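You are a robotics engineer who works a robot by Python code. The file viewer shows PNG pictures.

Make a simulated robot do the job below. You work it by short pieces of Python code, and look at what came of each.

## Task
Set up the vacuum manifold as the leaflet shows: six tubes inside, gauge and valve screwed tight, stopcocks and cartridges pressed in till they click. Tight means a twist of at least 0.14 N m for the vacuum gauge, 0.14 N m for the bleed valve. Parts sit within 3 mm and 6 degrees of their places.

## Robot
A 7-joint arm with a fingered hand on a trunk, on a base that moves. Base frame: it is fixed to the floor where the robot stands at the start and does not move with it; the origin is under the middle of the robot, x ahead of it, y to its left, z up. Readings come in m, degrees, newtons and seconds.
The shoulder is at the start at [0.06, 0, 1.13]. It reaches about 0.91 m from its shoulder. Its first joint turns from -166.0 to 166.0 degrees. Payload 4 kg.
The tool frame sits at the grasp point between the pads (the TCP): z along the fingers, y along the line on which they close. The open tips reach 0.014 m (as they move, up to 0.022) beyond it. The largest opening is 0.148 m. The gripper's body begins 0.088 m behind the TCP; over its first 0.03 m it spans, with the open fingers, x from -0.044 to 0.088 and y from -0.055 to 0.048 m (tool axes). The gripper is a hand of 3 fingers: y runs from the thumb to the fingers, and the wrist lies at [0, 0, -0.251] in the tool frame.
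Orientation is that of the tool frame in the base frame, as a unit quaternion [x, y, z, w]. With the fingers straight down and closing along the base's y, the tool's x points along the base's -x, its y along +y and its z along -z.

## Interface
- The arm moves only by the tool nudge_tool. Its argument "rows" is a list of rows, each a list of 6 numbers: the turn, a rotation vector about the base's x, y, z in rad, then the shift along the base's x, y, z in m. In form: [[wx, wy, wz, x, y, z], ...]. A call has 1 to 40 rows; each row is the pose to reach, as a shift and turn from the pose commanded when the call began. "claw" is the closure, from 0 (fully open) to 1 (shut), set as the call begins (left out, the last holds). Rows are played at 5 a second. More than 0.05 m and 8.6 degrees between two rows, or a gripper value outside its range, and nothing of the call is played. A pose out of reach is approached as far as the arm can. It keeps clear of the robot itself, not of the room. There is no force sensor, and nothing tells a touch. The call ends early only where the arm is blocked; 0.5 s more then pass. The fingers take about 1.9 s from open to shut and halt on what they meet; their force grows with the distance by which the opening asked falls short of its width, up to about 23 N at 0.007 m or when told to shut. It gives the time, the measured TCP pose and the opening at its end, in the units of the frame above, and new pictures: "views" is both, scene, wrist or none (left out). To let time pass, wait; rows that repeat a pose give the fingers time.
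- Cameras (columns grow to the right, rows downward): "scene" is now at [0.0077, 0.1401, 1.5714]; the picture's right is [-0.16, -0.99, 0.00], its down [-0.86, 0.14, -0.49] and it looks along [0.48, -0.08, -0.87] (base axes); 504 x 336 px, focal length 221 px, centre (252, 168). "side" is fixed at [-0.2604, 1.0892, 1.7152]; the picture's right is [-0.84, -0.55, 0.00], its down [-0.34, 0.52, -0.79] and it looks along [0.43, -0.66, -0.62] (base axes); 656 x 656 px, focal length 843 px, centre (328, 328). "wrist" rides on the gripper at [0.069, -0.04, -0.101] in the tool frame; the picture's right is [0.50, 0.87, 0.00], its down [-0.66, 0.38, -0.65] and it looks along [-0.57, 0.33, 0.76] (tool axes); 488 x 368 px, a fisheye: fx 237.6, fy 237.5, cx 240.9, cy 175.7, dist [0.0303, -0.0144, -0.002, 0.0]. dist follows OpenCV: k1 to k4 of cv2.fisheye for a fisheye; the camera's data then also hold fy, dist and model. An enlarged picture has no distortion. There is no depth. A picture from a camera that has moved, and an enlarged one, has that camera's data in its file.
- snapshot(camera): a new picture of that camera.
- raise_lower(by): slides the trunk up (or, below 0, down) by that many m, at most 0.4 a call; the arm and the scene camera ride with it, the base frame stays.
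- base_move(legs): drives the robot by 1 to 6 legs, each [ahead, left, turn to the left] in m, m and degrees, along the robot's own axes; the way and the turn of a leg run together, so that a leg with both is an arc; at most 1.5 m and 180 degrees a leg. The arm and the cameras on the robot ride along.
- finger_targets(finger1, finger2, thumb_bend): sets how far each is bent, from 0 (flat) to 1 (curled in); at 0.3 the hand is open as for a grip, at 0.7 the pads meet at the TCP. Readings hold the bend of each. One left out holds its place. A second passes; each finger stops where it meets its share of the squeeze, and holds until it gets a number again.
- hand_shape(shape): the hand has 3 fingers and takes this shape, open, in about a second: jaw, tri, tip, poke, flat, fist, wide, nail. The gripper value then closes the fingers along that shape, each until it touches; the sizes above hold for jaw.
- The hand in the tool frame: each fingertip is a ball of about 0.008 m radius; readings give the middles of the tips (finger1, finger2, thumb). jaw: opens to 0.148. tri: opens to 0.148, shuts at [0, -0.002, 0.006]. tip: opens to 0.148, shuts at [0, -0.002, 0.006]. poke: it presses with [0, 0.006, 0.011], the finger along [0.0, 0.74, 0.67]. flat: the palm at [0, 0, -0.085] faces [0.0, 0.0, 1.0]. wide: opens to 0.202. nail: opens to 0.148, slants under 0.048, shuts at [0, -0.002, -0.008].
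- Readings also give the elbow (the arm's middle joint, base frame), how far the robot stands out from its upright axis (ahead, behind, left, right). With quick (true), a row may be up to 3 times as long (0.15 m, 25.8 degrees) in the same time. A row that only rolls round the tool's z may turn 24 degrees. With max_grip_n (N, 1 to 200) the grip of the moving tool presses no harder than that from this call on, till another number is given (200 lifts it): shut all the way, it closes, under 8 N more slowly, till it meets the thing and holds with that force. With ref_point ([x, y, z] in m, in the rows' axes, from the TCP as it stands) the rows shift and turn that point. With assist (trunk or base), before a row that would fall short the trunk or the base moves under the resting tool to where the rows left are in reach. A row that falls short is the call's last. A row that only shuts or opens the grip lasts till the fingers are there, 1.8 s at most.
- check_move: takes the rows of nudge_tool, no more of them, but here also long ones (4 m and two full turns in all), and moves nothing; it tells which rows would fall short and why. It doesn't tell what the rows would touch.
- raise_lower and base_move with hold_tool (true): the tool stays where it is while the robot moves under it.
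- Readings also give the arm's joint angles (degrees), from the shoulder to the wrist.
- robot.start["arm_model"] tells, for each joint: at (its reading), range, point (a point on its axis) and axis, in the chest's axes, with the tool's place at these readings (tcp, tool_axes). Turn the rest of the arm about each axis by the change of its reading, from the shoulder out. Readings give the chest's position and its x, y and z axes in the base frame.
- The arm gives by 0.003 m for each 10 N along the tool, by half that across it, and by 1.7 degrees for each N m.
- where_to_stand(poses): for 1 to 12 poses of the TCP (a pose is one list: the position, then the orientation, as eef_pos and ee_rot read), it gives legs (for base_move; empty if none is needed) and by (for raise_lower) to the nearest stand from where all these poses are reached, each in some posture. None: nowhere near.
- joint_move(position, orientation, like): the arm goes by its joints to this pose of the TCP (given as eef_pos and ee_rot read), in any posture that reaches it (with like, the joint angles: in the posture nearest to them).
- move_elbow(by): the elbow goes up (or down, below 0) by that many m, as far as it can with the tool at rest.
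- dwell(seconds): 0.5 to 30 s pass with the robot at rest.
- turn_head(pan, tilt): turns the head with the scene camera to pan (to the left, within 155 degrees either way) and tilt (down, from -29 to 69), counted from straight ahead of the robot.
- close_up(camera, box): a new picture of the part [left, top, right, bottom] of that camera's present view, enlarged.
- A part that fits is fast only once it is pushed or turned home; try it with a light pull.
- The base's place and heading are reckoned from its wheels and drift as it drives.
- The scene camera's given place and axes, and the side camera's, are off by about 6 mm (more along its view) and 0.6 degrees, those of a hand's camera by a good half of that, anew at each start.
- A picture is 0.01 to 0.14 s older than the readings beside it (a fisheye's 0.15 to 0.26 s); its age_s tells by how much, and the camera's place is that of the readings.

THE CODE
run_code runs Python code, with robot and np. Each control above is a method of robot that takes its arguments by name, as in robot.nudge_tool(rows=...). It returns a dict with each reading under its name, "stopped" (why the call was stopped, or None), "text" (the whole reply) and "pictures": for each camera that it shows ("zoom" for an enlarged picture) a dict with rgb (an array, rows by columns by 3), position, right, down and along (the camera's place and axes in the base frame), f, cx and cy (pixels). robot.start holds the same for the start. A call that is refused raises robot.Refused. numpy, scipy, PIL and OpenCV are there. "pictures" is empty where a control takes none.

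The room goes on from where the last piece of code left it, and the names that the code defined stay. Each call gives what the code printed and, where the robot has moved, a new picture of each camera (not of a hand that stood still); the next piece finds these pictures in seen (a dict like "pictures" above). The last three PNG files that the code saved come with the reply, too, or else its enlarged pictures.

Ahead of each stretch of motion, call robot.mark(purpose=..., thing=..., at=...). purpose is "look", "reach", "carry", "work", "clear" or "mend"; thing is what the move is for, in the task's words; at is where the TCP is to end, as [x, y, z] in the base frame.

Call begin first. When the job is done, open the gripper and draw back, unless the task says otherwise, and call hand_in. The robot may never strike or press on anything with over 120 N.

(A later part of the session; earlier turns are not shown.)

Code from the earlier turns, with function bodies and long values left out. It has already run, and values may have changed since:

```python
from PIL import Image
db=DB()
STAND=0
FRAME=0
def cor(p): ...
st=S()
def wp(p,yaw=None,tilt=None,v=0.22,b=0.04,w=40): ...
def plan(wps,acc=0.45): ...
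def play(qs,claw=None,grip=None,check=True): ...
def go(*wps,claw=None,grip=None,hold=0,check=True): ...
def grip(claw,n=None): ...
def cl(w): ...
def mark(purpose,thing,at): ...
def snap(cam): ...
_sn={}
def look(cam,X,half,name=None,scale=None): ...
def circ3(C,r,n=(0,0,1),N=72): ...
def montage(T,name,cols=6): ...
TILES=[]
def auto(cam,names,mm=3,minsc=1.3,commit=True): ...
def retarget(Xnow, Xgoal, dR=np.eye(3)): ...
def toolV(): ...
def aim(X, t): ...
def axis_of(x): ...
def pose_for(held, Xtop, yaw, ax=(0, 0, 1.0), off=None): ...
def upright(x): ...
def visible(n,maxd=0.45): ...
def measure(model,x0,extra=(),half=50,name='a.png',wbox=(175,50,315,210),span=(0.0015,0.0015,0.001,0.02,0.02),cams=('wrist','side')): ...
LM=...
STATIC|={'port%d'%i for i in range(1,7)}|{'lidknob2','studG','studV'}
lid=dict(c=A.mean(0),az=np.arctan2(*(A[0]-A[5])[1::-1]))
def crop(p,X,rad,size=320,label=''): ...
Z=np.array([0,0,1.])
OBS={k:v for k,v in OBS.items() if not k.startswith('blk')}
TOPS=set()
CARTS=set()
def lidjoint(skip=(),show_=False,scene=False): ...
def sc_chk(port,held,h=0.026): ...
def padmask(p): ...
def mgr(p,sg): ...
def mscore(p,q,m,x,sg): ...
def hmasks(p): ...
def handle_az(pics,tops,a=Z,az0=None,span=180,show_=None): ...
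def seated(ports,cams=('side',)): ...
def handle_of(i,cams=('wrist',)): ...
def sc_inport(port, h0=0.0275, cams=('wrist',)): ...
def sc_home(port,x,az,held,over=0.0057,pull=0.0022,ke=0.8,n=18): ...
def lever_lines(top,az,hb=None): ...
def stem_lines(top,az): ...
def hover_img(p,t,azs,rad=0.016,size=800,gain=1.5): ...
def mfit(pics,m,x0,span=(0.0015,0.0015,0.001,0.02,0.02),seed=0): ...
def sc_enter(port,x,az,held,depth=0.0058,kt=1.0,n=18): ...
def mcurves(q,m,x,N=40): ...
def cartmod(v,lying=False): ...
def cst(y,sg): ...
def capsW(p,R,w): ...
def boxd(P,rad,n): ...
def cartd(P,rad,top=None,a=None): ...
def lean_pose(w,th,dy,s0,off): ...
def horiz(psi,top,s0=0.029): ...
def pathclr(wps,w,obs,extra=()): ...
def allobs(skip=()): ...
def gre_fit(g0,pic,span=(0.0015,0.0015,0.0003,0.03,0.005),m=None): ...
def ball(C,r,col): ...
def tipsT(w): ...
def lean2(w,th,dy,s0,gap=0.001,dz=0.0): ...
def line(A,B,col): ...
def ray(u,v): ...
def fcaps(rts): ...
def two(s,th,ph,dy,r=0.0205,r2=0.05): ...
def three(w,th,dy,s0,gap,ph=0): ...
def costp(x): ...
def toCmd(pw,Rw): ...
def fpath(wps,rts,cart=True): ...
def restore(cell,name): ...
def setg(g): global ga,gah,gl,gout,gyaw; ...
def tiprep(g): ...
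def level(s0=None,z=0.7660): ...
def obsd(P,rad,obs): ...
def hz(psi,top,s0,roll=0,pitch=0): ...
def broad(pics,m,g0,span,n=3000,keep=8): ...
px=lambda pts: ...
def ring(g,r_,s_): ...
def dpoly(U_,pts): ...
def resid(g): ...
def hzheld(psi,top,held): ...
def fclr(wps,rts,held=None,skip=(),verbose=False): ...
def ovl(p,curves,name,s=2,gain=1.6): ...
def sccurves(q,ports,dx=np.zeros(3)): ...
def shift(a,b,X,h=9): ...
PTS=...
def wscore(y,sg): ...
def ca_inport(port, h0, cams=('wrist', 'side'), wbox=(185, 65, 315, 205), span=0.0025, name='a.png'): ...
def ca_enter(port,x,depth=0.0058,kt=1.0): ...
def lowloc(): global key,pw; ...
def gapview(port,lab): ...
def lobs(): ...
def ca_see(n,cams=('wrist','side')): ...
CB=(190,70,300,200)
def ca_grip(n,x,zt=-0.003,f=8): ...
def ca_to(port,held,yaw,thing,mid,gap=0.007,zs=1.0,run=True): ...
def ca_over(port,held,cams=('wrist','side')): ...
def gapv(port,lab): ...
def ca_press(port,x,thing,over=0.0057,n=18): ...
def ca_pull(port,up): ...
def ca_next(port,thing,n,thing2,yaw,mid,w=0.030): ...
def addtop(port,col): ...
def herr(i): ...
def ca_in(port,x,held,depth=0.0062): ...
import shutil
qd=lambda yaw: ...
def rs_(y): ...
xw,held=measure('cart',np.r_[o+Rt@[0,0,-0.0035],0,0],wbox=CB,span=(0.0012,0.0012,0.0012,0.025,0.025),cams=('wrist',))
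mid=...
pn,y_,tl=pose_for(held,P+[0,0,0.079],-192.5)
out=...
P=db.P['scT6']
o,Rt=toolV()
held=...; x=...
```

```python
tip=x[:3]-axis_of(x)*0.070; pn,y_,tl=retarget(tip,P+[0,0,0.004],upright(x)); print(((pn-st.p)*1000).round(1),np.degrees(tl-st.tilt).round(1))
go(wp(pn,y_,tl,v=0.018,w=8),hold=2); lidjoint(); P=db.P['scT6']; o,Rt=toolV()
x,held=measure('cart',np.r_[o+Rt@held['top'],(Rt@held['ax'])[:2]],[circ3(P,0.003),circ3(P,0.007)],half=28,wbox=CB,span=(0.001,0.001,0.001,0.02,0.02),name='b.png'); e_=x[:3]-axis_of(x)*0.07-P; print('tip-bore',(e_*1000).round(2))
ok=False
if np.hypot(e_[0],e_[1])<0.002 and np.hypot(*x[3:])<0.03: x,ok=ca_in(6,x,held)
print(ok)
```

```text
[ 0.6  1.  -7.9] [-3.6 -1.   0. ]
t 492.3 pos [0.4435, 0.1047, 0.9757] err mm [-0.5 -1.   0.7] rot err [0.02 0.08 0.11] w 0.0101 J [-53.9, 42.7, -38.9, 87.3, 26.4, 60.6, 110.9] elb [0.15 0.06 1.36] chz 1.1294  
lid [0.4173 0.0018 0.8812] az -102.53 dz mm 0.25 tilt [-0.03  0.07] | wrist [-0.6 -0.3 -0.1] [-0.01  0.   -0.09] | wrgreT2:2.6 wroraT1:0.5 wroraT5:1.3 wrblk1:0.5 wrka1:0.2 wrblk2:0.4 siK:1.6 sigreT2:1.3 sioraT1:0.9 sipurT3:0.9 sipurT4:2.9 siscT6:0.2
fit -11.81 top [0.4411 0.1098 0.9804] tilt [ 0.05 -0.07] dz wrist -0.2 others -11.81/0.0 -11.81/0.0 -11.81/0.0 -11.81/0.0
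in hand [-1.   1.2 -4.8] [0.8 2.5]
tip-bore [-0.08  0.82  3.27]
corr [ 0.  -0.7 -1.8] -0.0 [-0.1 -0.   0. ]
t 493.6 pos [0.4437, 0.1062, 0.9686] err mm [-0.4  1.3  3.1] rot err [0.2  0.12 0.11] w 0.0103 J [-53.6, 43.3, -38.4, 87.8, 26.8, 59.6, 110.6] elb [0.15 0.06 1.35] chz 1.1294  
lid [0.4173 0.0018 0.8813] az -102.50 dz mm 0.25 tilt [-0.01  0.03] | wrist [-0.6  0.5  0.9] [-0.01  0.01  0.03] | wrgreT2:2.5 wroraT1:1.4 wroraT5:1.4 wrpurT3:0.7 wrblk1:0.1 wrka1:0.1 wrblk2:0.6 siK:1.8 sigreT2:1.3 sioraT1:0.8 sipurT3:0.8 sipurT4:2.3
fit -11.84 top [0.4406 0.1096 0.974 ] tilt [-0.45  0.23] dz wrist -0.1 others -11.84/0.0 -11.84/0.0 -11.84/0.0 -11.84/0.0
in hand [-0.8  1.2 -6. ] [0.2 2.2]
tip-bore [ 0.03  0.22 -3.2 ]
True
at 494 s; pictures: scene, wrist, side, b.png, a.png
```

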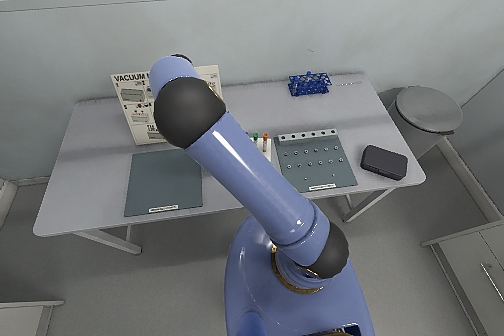

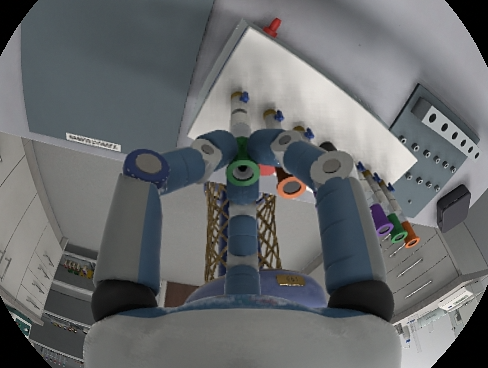

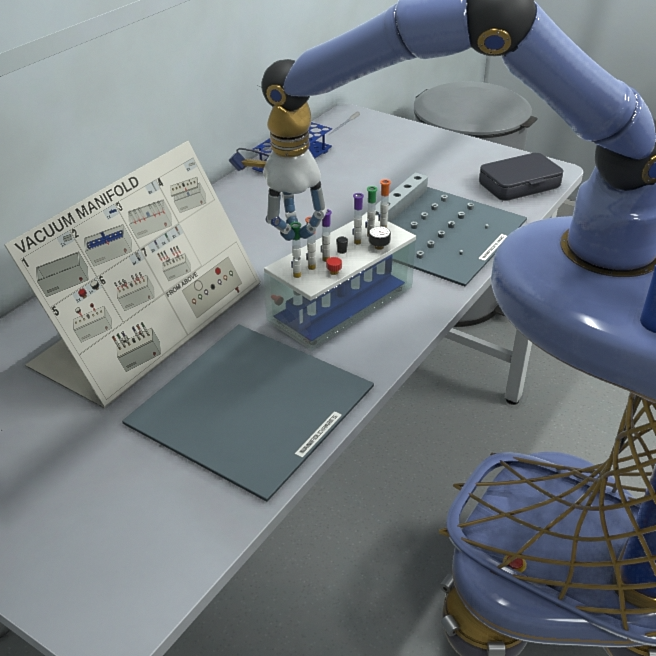

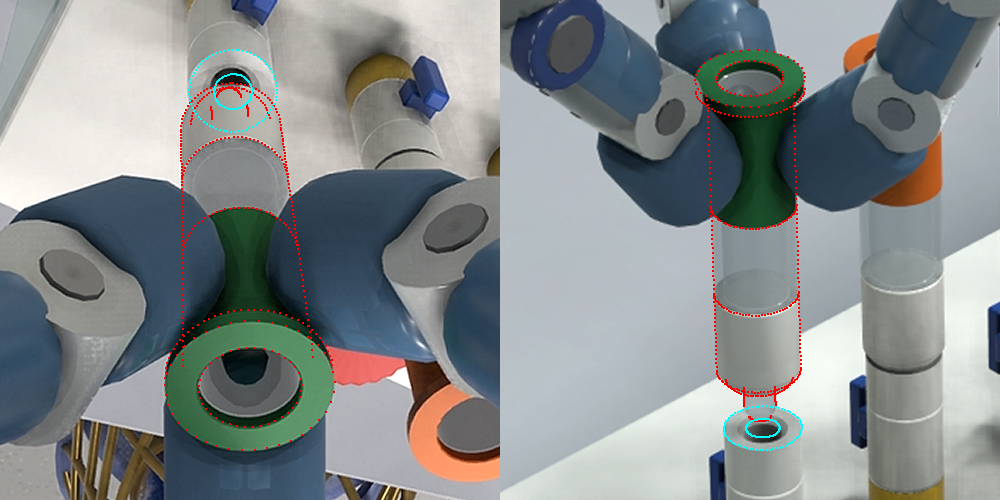

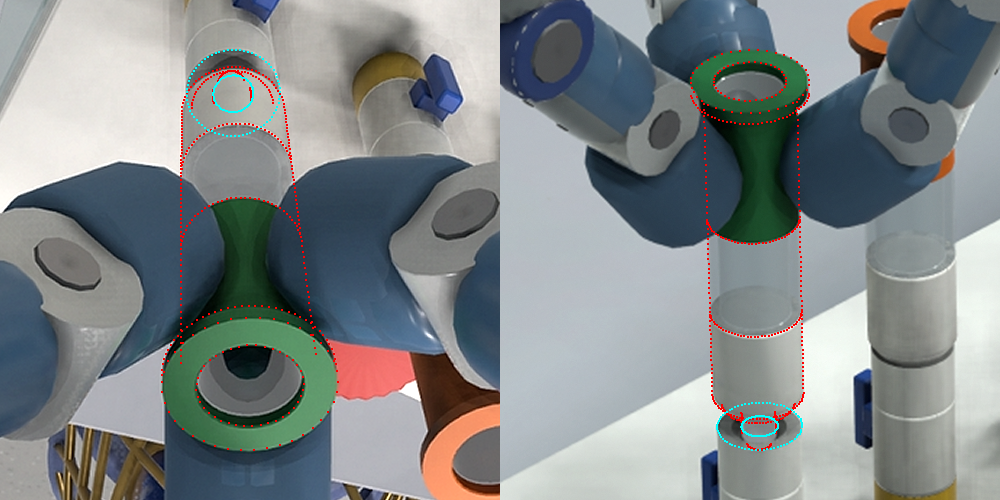

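```python
x=ca_press(6,x,'green cartridge',over=0.0064); P=db.P['scT6']; shutil.copy('a.png','b.png'); give=st.r['eef_pos'][2]-st.p[2]
if x[2]-P[2]<0.0622: x=ca_pull(6,give+0.005)
else: montage(st.T,'s.png',2)
```

```text
t 495.7 pos [0.443, 0.1047, 0.9611] err mm [-1.4  0.1  7.2] rot err [0.19 0.   0.23] w 0.0114 J [-53.3, 43.8, -38.1, 88.1, 27.2, 58.6, 110.3] elb [0.16 0.07 1.36] chz 1.1297  
give [-1.4  0.1  7.2]
lid [0.4174 0.0016 0.8811] az -102.58 dz mm 0.12 tilt [-0.01  0.1 ] | wrist [-0.  -0.3 -0.1] [0.   0.08 0.01] | wrgreT2:1.9 wroraT1:1.2 wroraT5:1.5 wrpurT3:0.8 wrblk1:0.4 wrka1:0.2 wrblk2:0.1 siK:2.0 sigreT2:1.2 sioraT1:1.1 sioraT5:0.8 sipurT3:0.6
fit -11.08 gap mm -0.75 top-port [-0.4  -0.91 61.24] lean [-0.4 -1. ] in hand [-1.1  2.2 -7.2]
t 497.5 pos [0.4438, 0.1056, 0.9653] err mm [-0.6  1.  -0.8] rot err [0.2  0.12 0.11] w 0.0107 J [-54.4, 43.9, -39.9, 88.0, 28.2, 59.6, 109.6] elb [0.15 0.07 1.36] chz 1.1312  
lid [0.4174 0.0016 0.8815] az -102.58 dz mm 0.50 tilt [0.02 0.  ] | wrist [-0.4 -0.7  0.3] [-0.03 -0.02  0.02] | wrgreT2:2.2 wroraT1:1.1 wroraT5:0.5 wrblk1:0.4 wrka1:0.3 wrblk2:0.3 siK:1.3 sigreT2:0.8 sioraT1:0.8 sipurT3:1.5
fit -11.23 gap mm -0.09 top-port [ 0.41  0.17 61.9 ] lean [ 0.4 -0.1] in hand [-0.8  1.1 -3.8]
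at 498 s; pictures: scene, wrist, side, b.png, a.png, s.png
```

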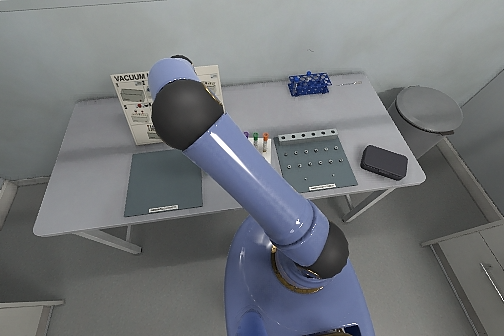

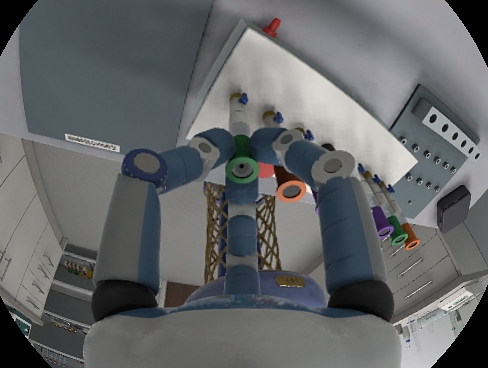

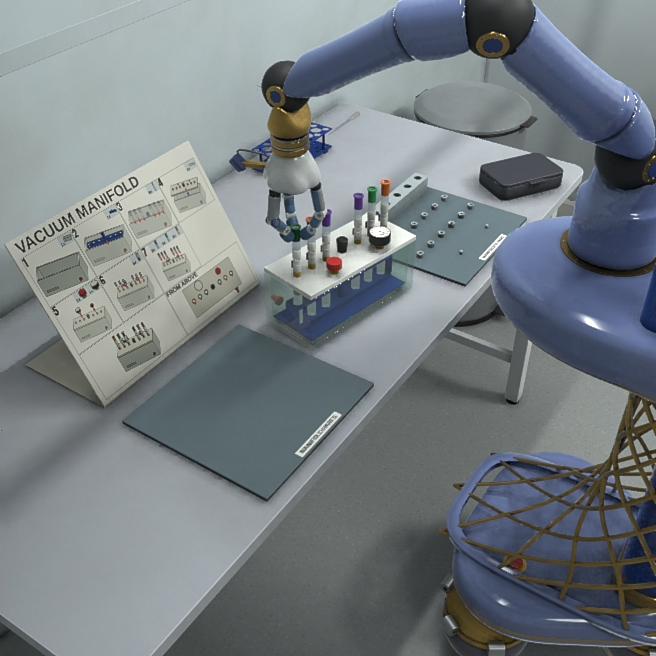

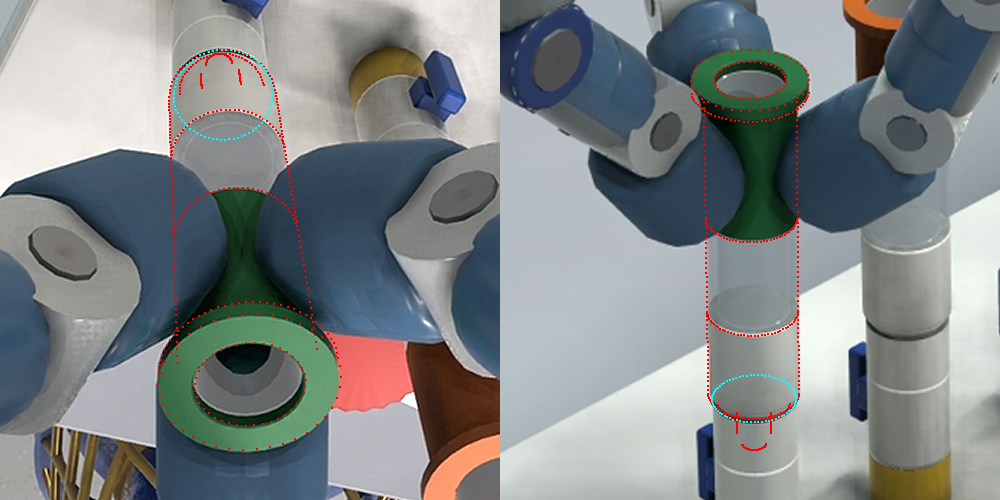

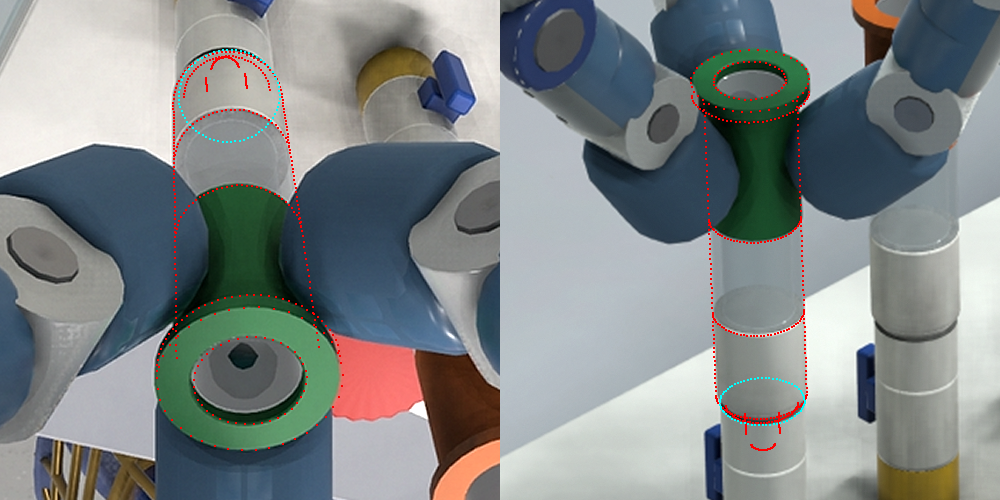

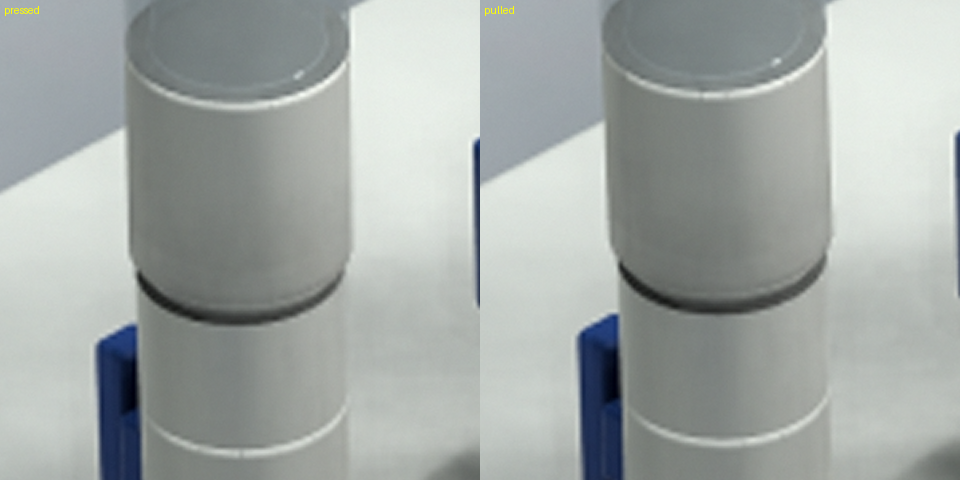

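```python
CARTS.add(6); addtop(6,'gre'); LM['ct6']=LM['sct6']+[0,0,0.0616]
END=np.array([0.40,0.21,1.10]); mark('clear','green cartridge',END)
go(wp(st.p-[0,0,0.0025],v=0.007),claw=cl(0.031),grip=200)
if st.r['width']<0.027: grip(cl(0.031))
assert st.r['width']>0.027
W_=[wp(st.p+[0,0,0.055],v=0.1,b=0.015),wp(END,-192.5,[0,0,0],v=0.15)]; qs=plan(W_); k_=int(np.argmax(qs[:,2]>1.015))+1; print(len(qs),k_); fclr(W_,[0.0235]*3)
play(qs[:k_]); play(qs[k_:],claw=0.0); print(st.r['width'])
```

```text
t 498.4 pos [0.4432, 0.1043, 0.9648] err mm [-1.2 -0.3  1.2] rot err [0.2  0.12 0.11] w 0.0184 J [-54.4, 44.1, -39.8, 88.0, 28.2, 59.5, 109.6] elb [0.15 0.07 1.35] chz 1.1313  
t 498.8 pos [0.4431, 0.1043, 0.9647] err mm [-1.3 -0.3  1.1] rot err [0.2  0.12 0.11] w 0.0305 J [-54.4, 44.1, -39.7, 88.0, 28.2, 59.5, 109.6] elb [0.15 0.07 1.35] chz 1.1312  
9 4
[('c6', 3.5, [(0.444), (0.105), (0.969)]), ('c5', 10.0, [(0.444), (0.105), (0.969)]), ('c4', 40.0, [(0.444), (0.105), (0.969)]), ('p6', 48.3, [(0.444), (0.105), (0.969)]), ('p5', 51.0, [(0.444), (0.105), (0.969)])]
t 500.0 pos [0.4379, 0.1219, 1.034] err mm [ 1.4 -1.4  0.9] rot err [-0.38  0.07  0.11] w 0.0305 J [-57.2, 39.2, -42.1, 82.8, 24.4, 68.6, 114.3] elb [0.13 0.06 1.37] chz 1.1312  
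t 501.5 pos [0.3996, 0.2096, 1.0992] err mm [-0.4 -0.4 -0.8] rot err [ 0.    0.   -0.02] w 0.1406 J [-63.5, 37.8, -41.2, 71.8, 24.2, 79.0, 125.7] elb [0.11 0.07 1.38] chz 1.1312  
0.1406
at 502 s; pictures: scene, wrist, side
```

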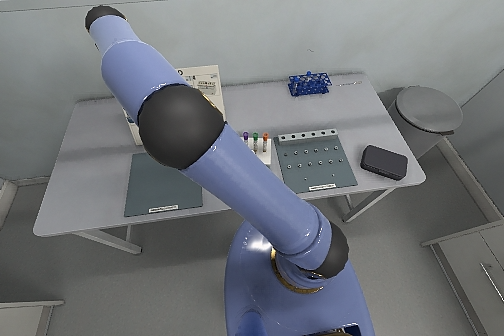

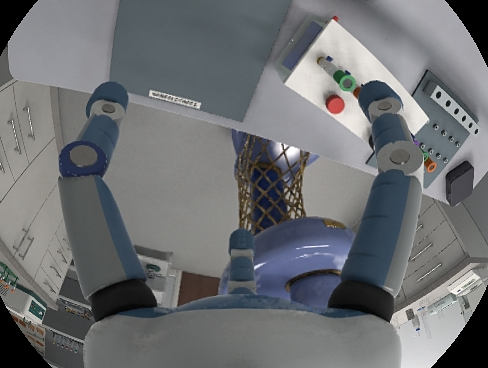

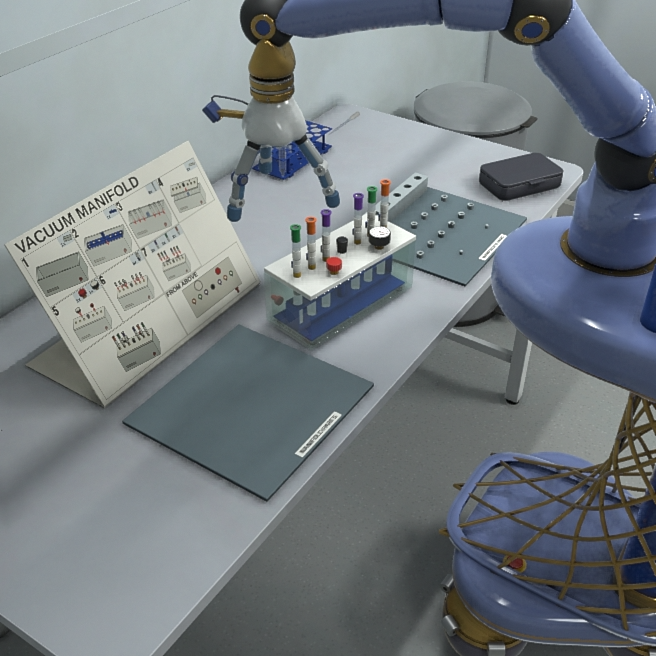

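```python
TOPS.discard('purT4'); lidjoint(wrist=False)
T=[]
for i in range(1,7):
    P=db.P['scT%d'%i]; T.append(crop(look('side',P-[0,0,0.011],18),P-[0,0,0.011],0.024,400,'port %d'%i))
montage(T,'s.png',3)
for i in range(1,7): print(i,end=' '); ca_inport(i,0.0617,cams=('side',),span=0.001,name='m.png')
look('side',lid['c']+[0,0,-0.012],105,'c.png',2.0)
F0=min(F_ for (c_,F_) in _sn if c_=='side'); A_=_sn[('side',F0)]['rgb'].astype(float); B_=snap('side')['rgb'].astype(float); print(F0)
Image.fromarray(np.concatenate([A_,B_,np.clip(np.abs(A_-B_)*3,0,255)],1).astype(np.uint8)).save('d.png')
```

```text
lid [0.4172 0.0019 0.8813] az -102.56 dz mm 0.29 tilt [0.03 0.12] | wrist [0. 0. 0.] [0. 0. 0.] | siK:1.6 sigreT2:1.1 sigreT6:0.4 sioraT1:1.4 sioraT5:0.7 sipurT3:0.9
1 fit -7.69 gap mm -0.03 top-port [ 0.09  0.3  61.97] lean [0.  0.2] in hand [ 61.5 312.2 131.1]
2 fit -7.63 gap mm -1.41 top-port [ 0.92 -1.16 60.57] lean [ 0.8 -1.1] in hand [ 63.1 278.4 132.4]
3 fit -4.86 gap mm -0.76 top-port [ 0.41 -0.07 61.24] lean [ 0.3 -0.1] in hand [ 62.8 242.5 131.7]
4 fit -5.35 gap mm -0.96 top-port [ 0.24 -1.02 61.03] lean [ 0.2 -1. ] in hand [ 63.9 163.6 131.7]
5 fit -7.88 gap mm -0.26 top-port [ 0.37 -0.1  61.74] lean [ 0.3 -0.1] in hand [ 64.3 127.7 130.9]
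6 fit -7.88 gap mm -0.25 top-port [ 0.22  0.02 61.75] lean [ 0.2 -0. ] in hand [ 64.5  92.6 130.8]
7
at 502 s; pictures: m.png, c.png, d.png
```

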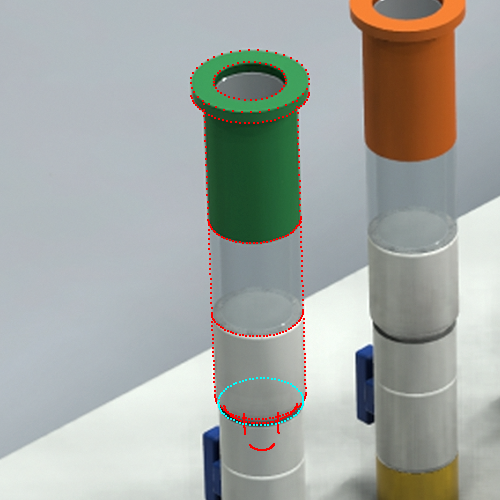

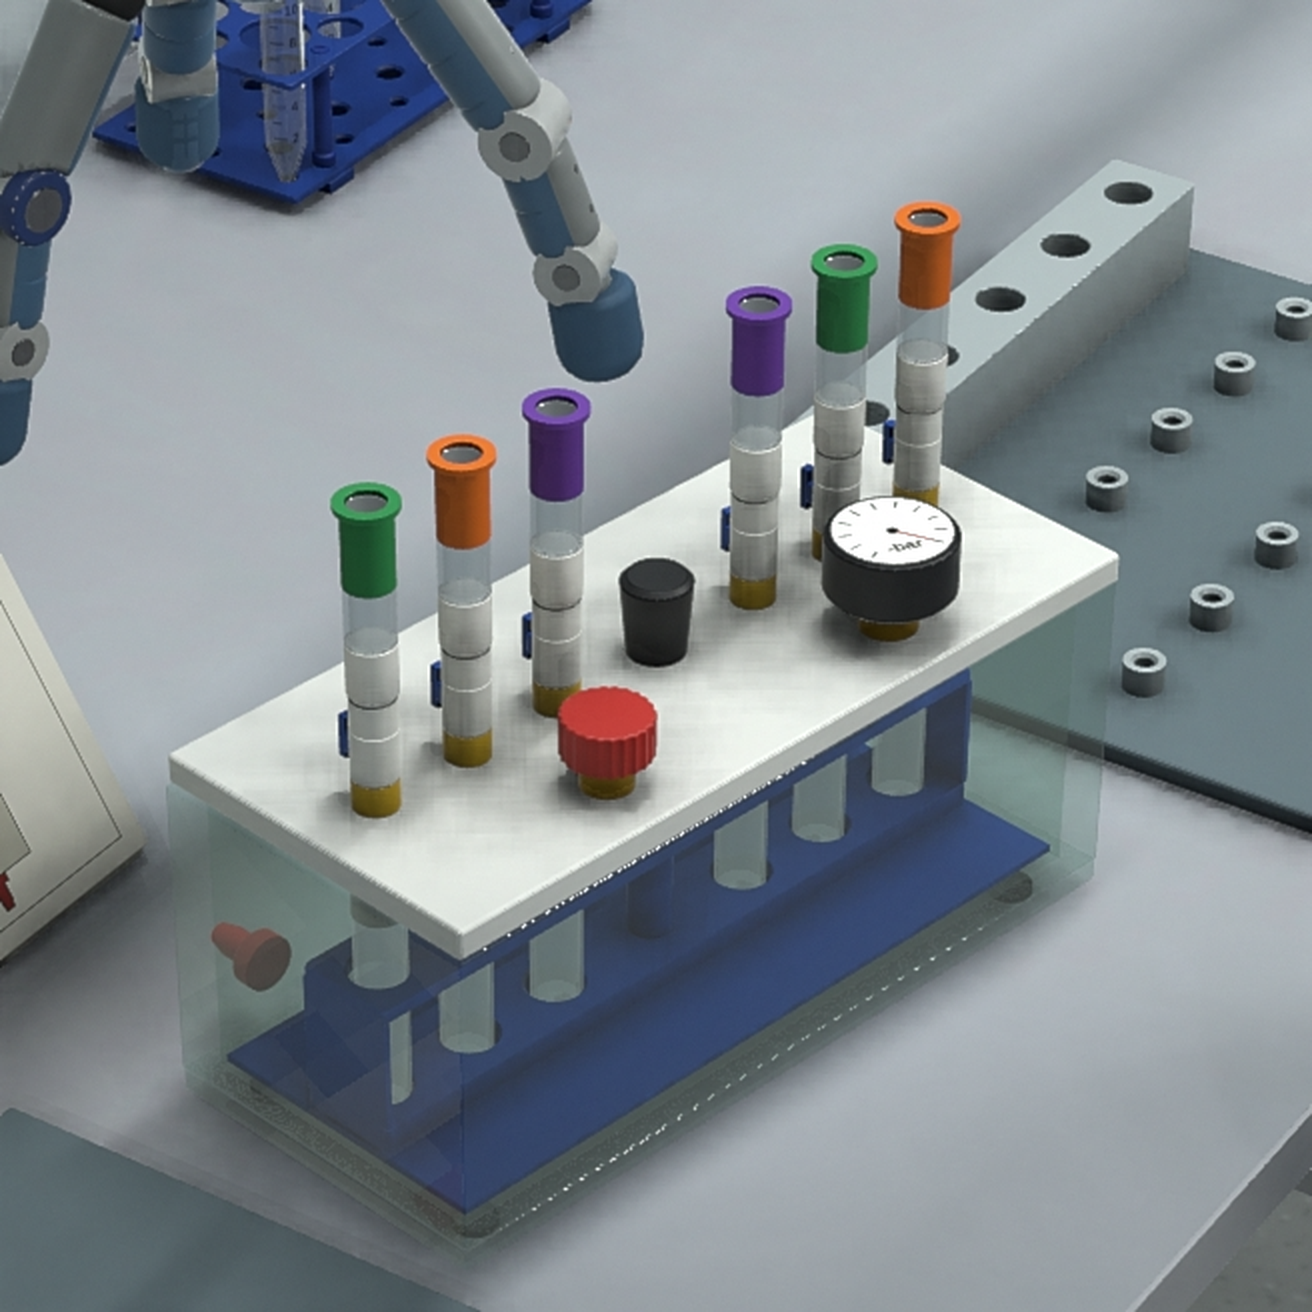

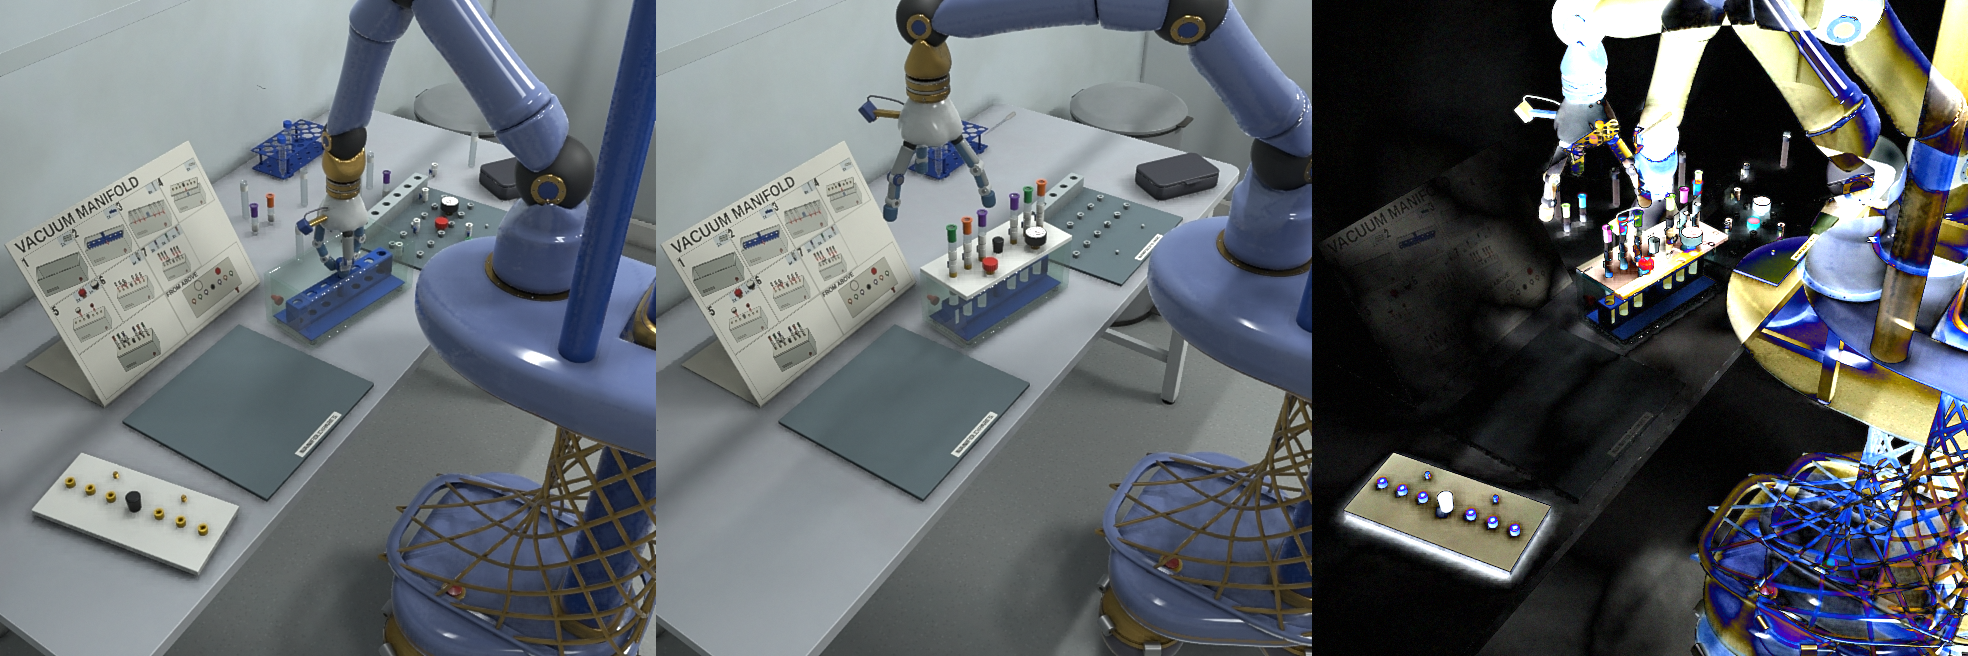

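```python
montage(T,'s.png',3)
ref=_sn[('side',FRAME)]; qr=cor(ref)
for F_ in (177,194,195): print(F_,*[shift(ref,_sn[('side',F_)],X_) for X_ in (PTS['valve'],PTS['gauge'],PTS['barb'],lid['c']+lid['R']@LM['lidc2'],lid['c']+lid['R']@LM['lidc1'])],sep=' | ')
for i in (3,):
    P=db.P['scT%d'%i]; a3=handle_az([look('side',P-[0,0,0.012],14)],[P],Z,np.degrees(lid['az'])+90,14); print(i,a3-np.degrees(lid['az'])-90)
```

```text
177 |  0.27  0.14   |  0.03  0.00   | -0.01 -0.02   | -0.16 -0.06   | -0.10 -0.11  
194 |  0.09 -0.03   | -0.02 -0.01   | -0.08 -0.07   |  0.02  0.04   | -0.19 -0.16  
195 |  0.17  0.08   |  0.01  0.04   |  0.02 -0.01   |  0.01  0.05   | -0.01 -0.07  
handle az -18.1 each [-18.1]
3 -5.5
at 502 s; pictures: s.png
```

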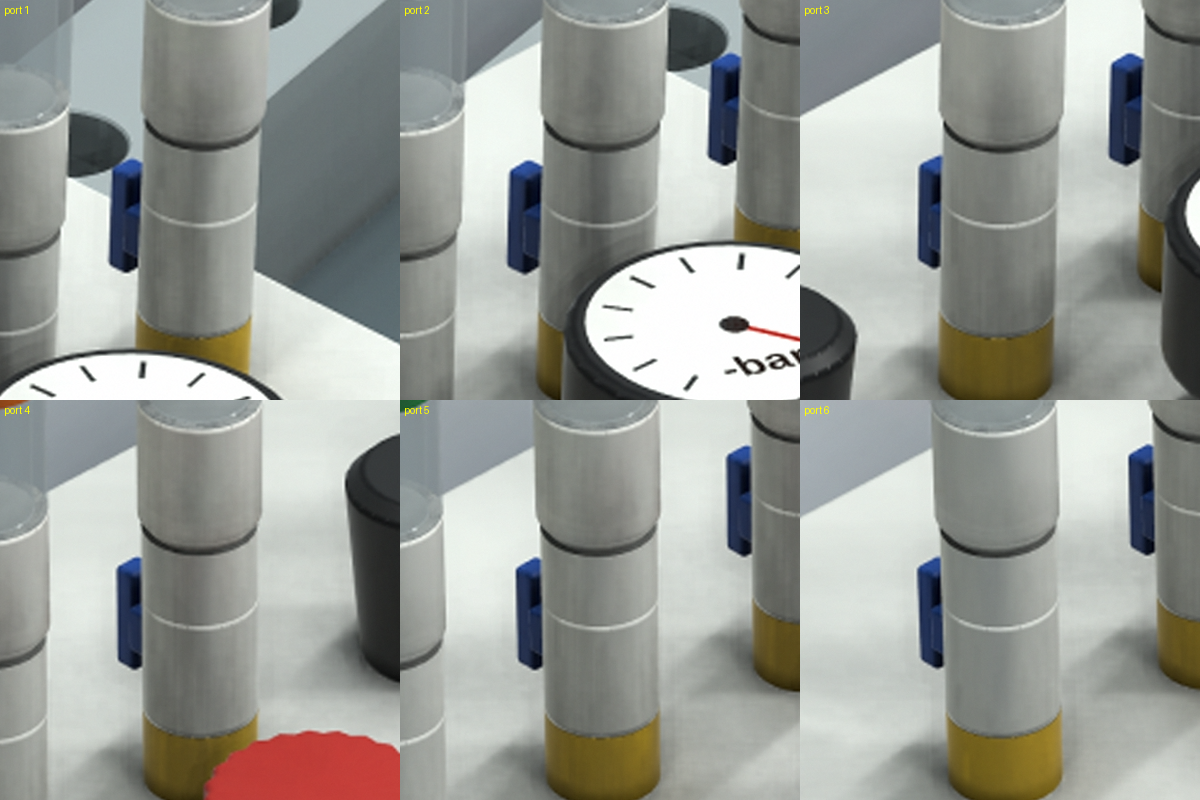

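Request:
hand_in()

```text
Handed in.
```

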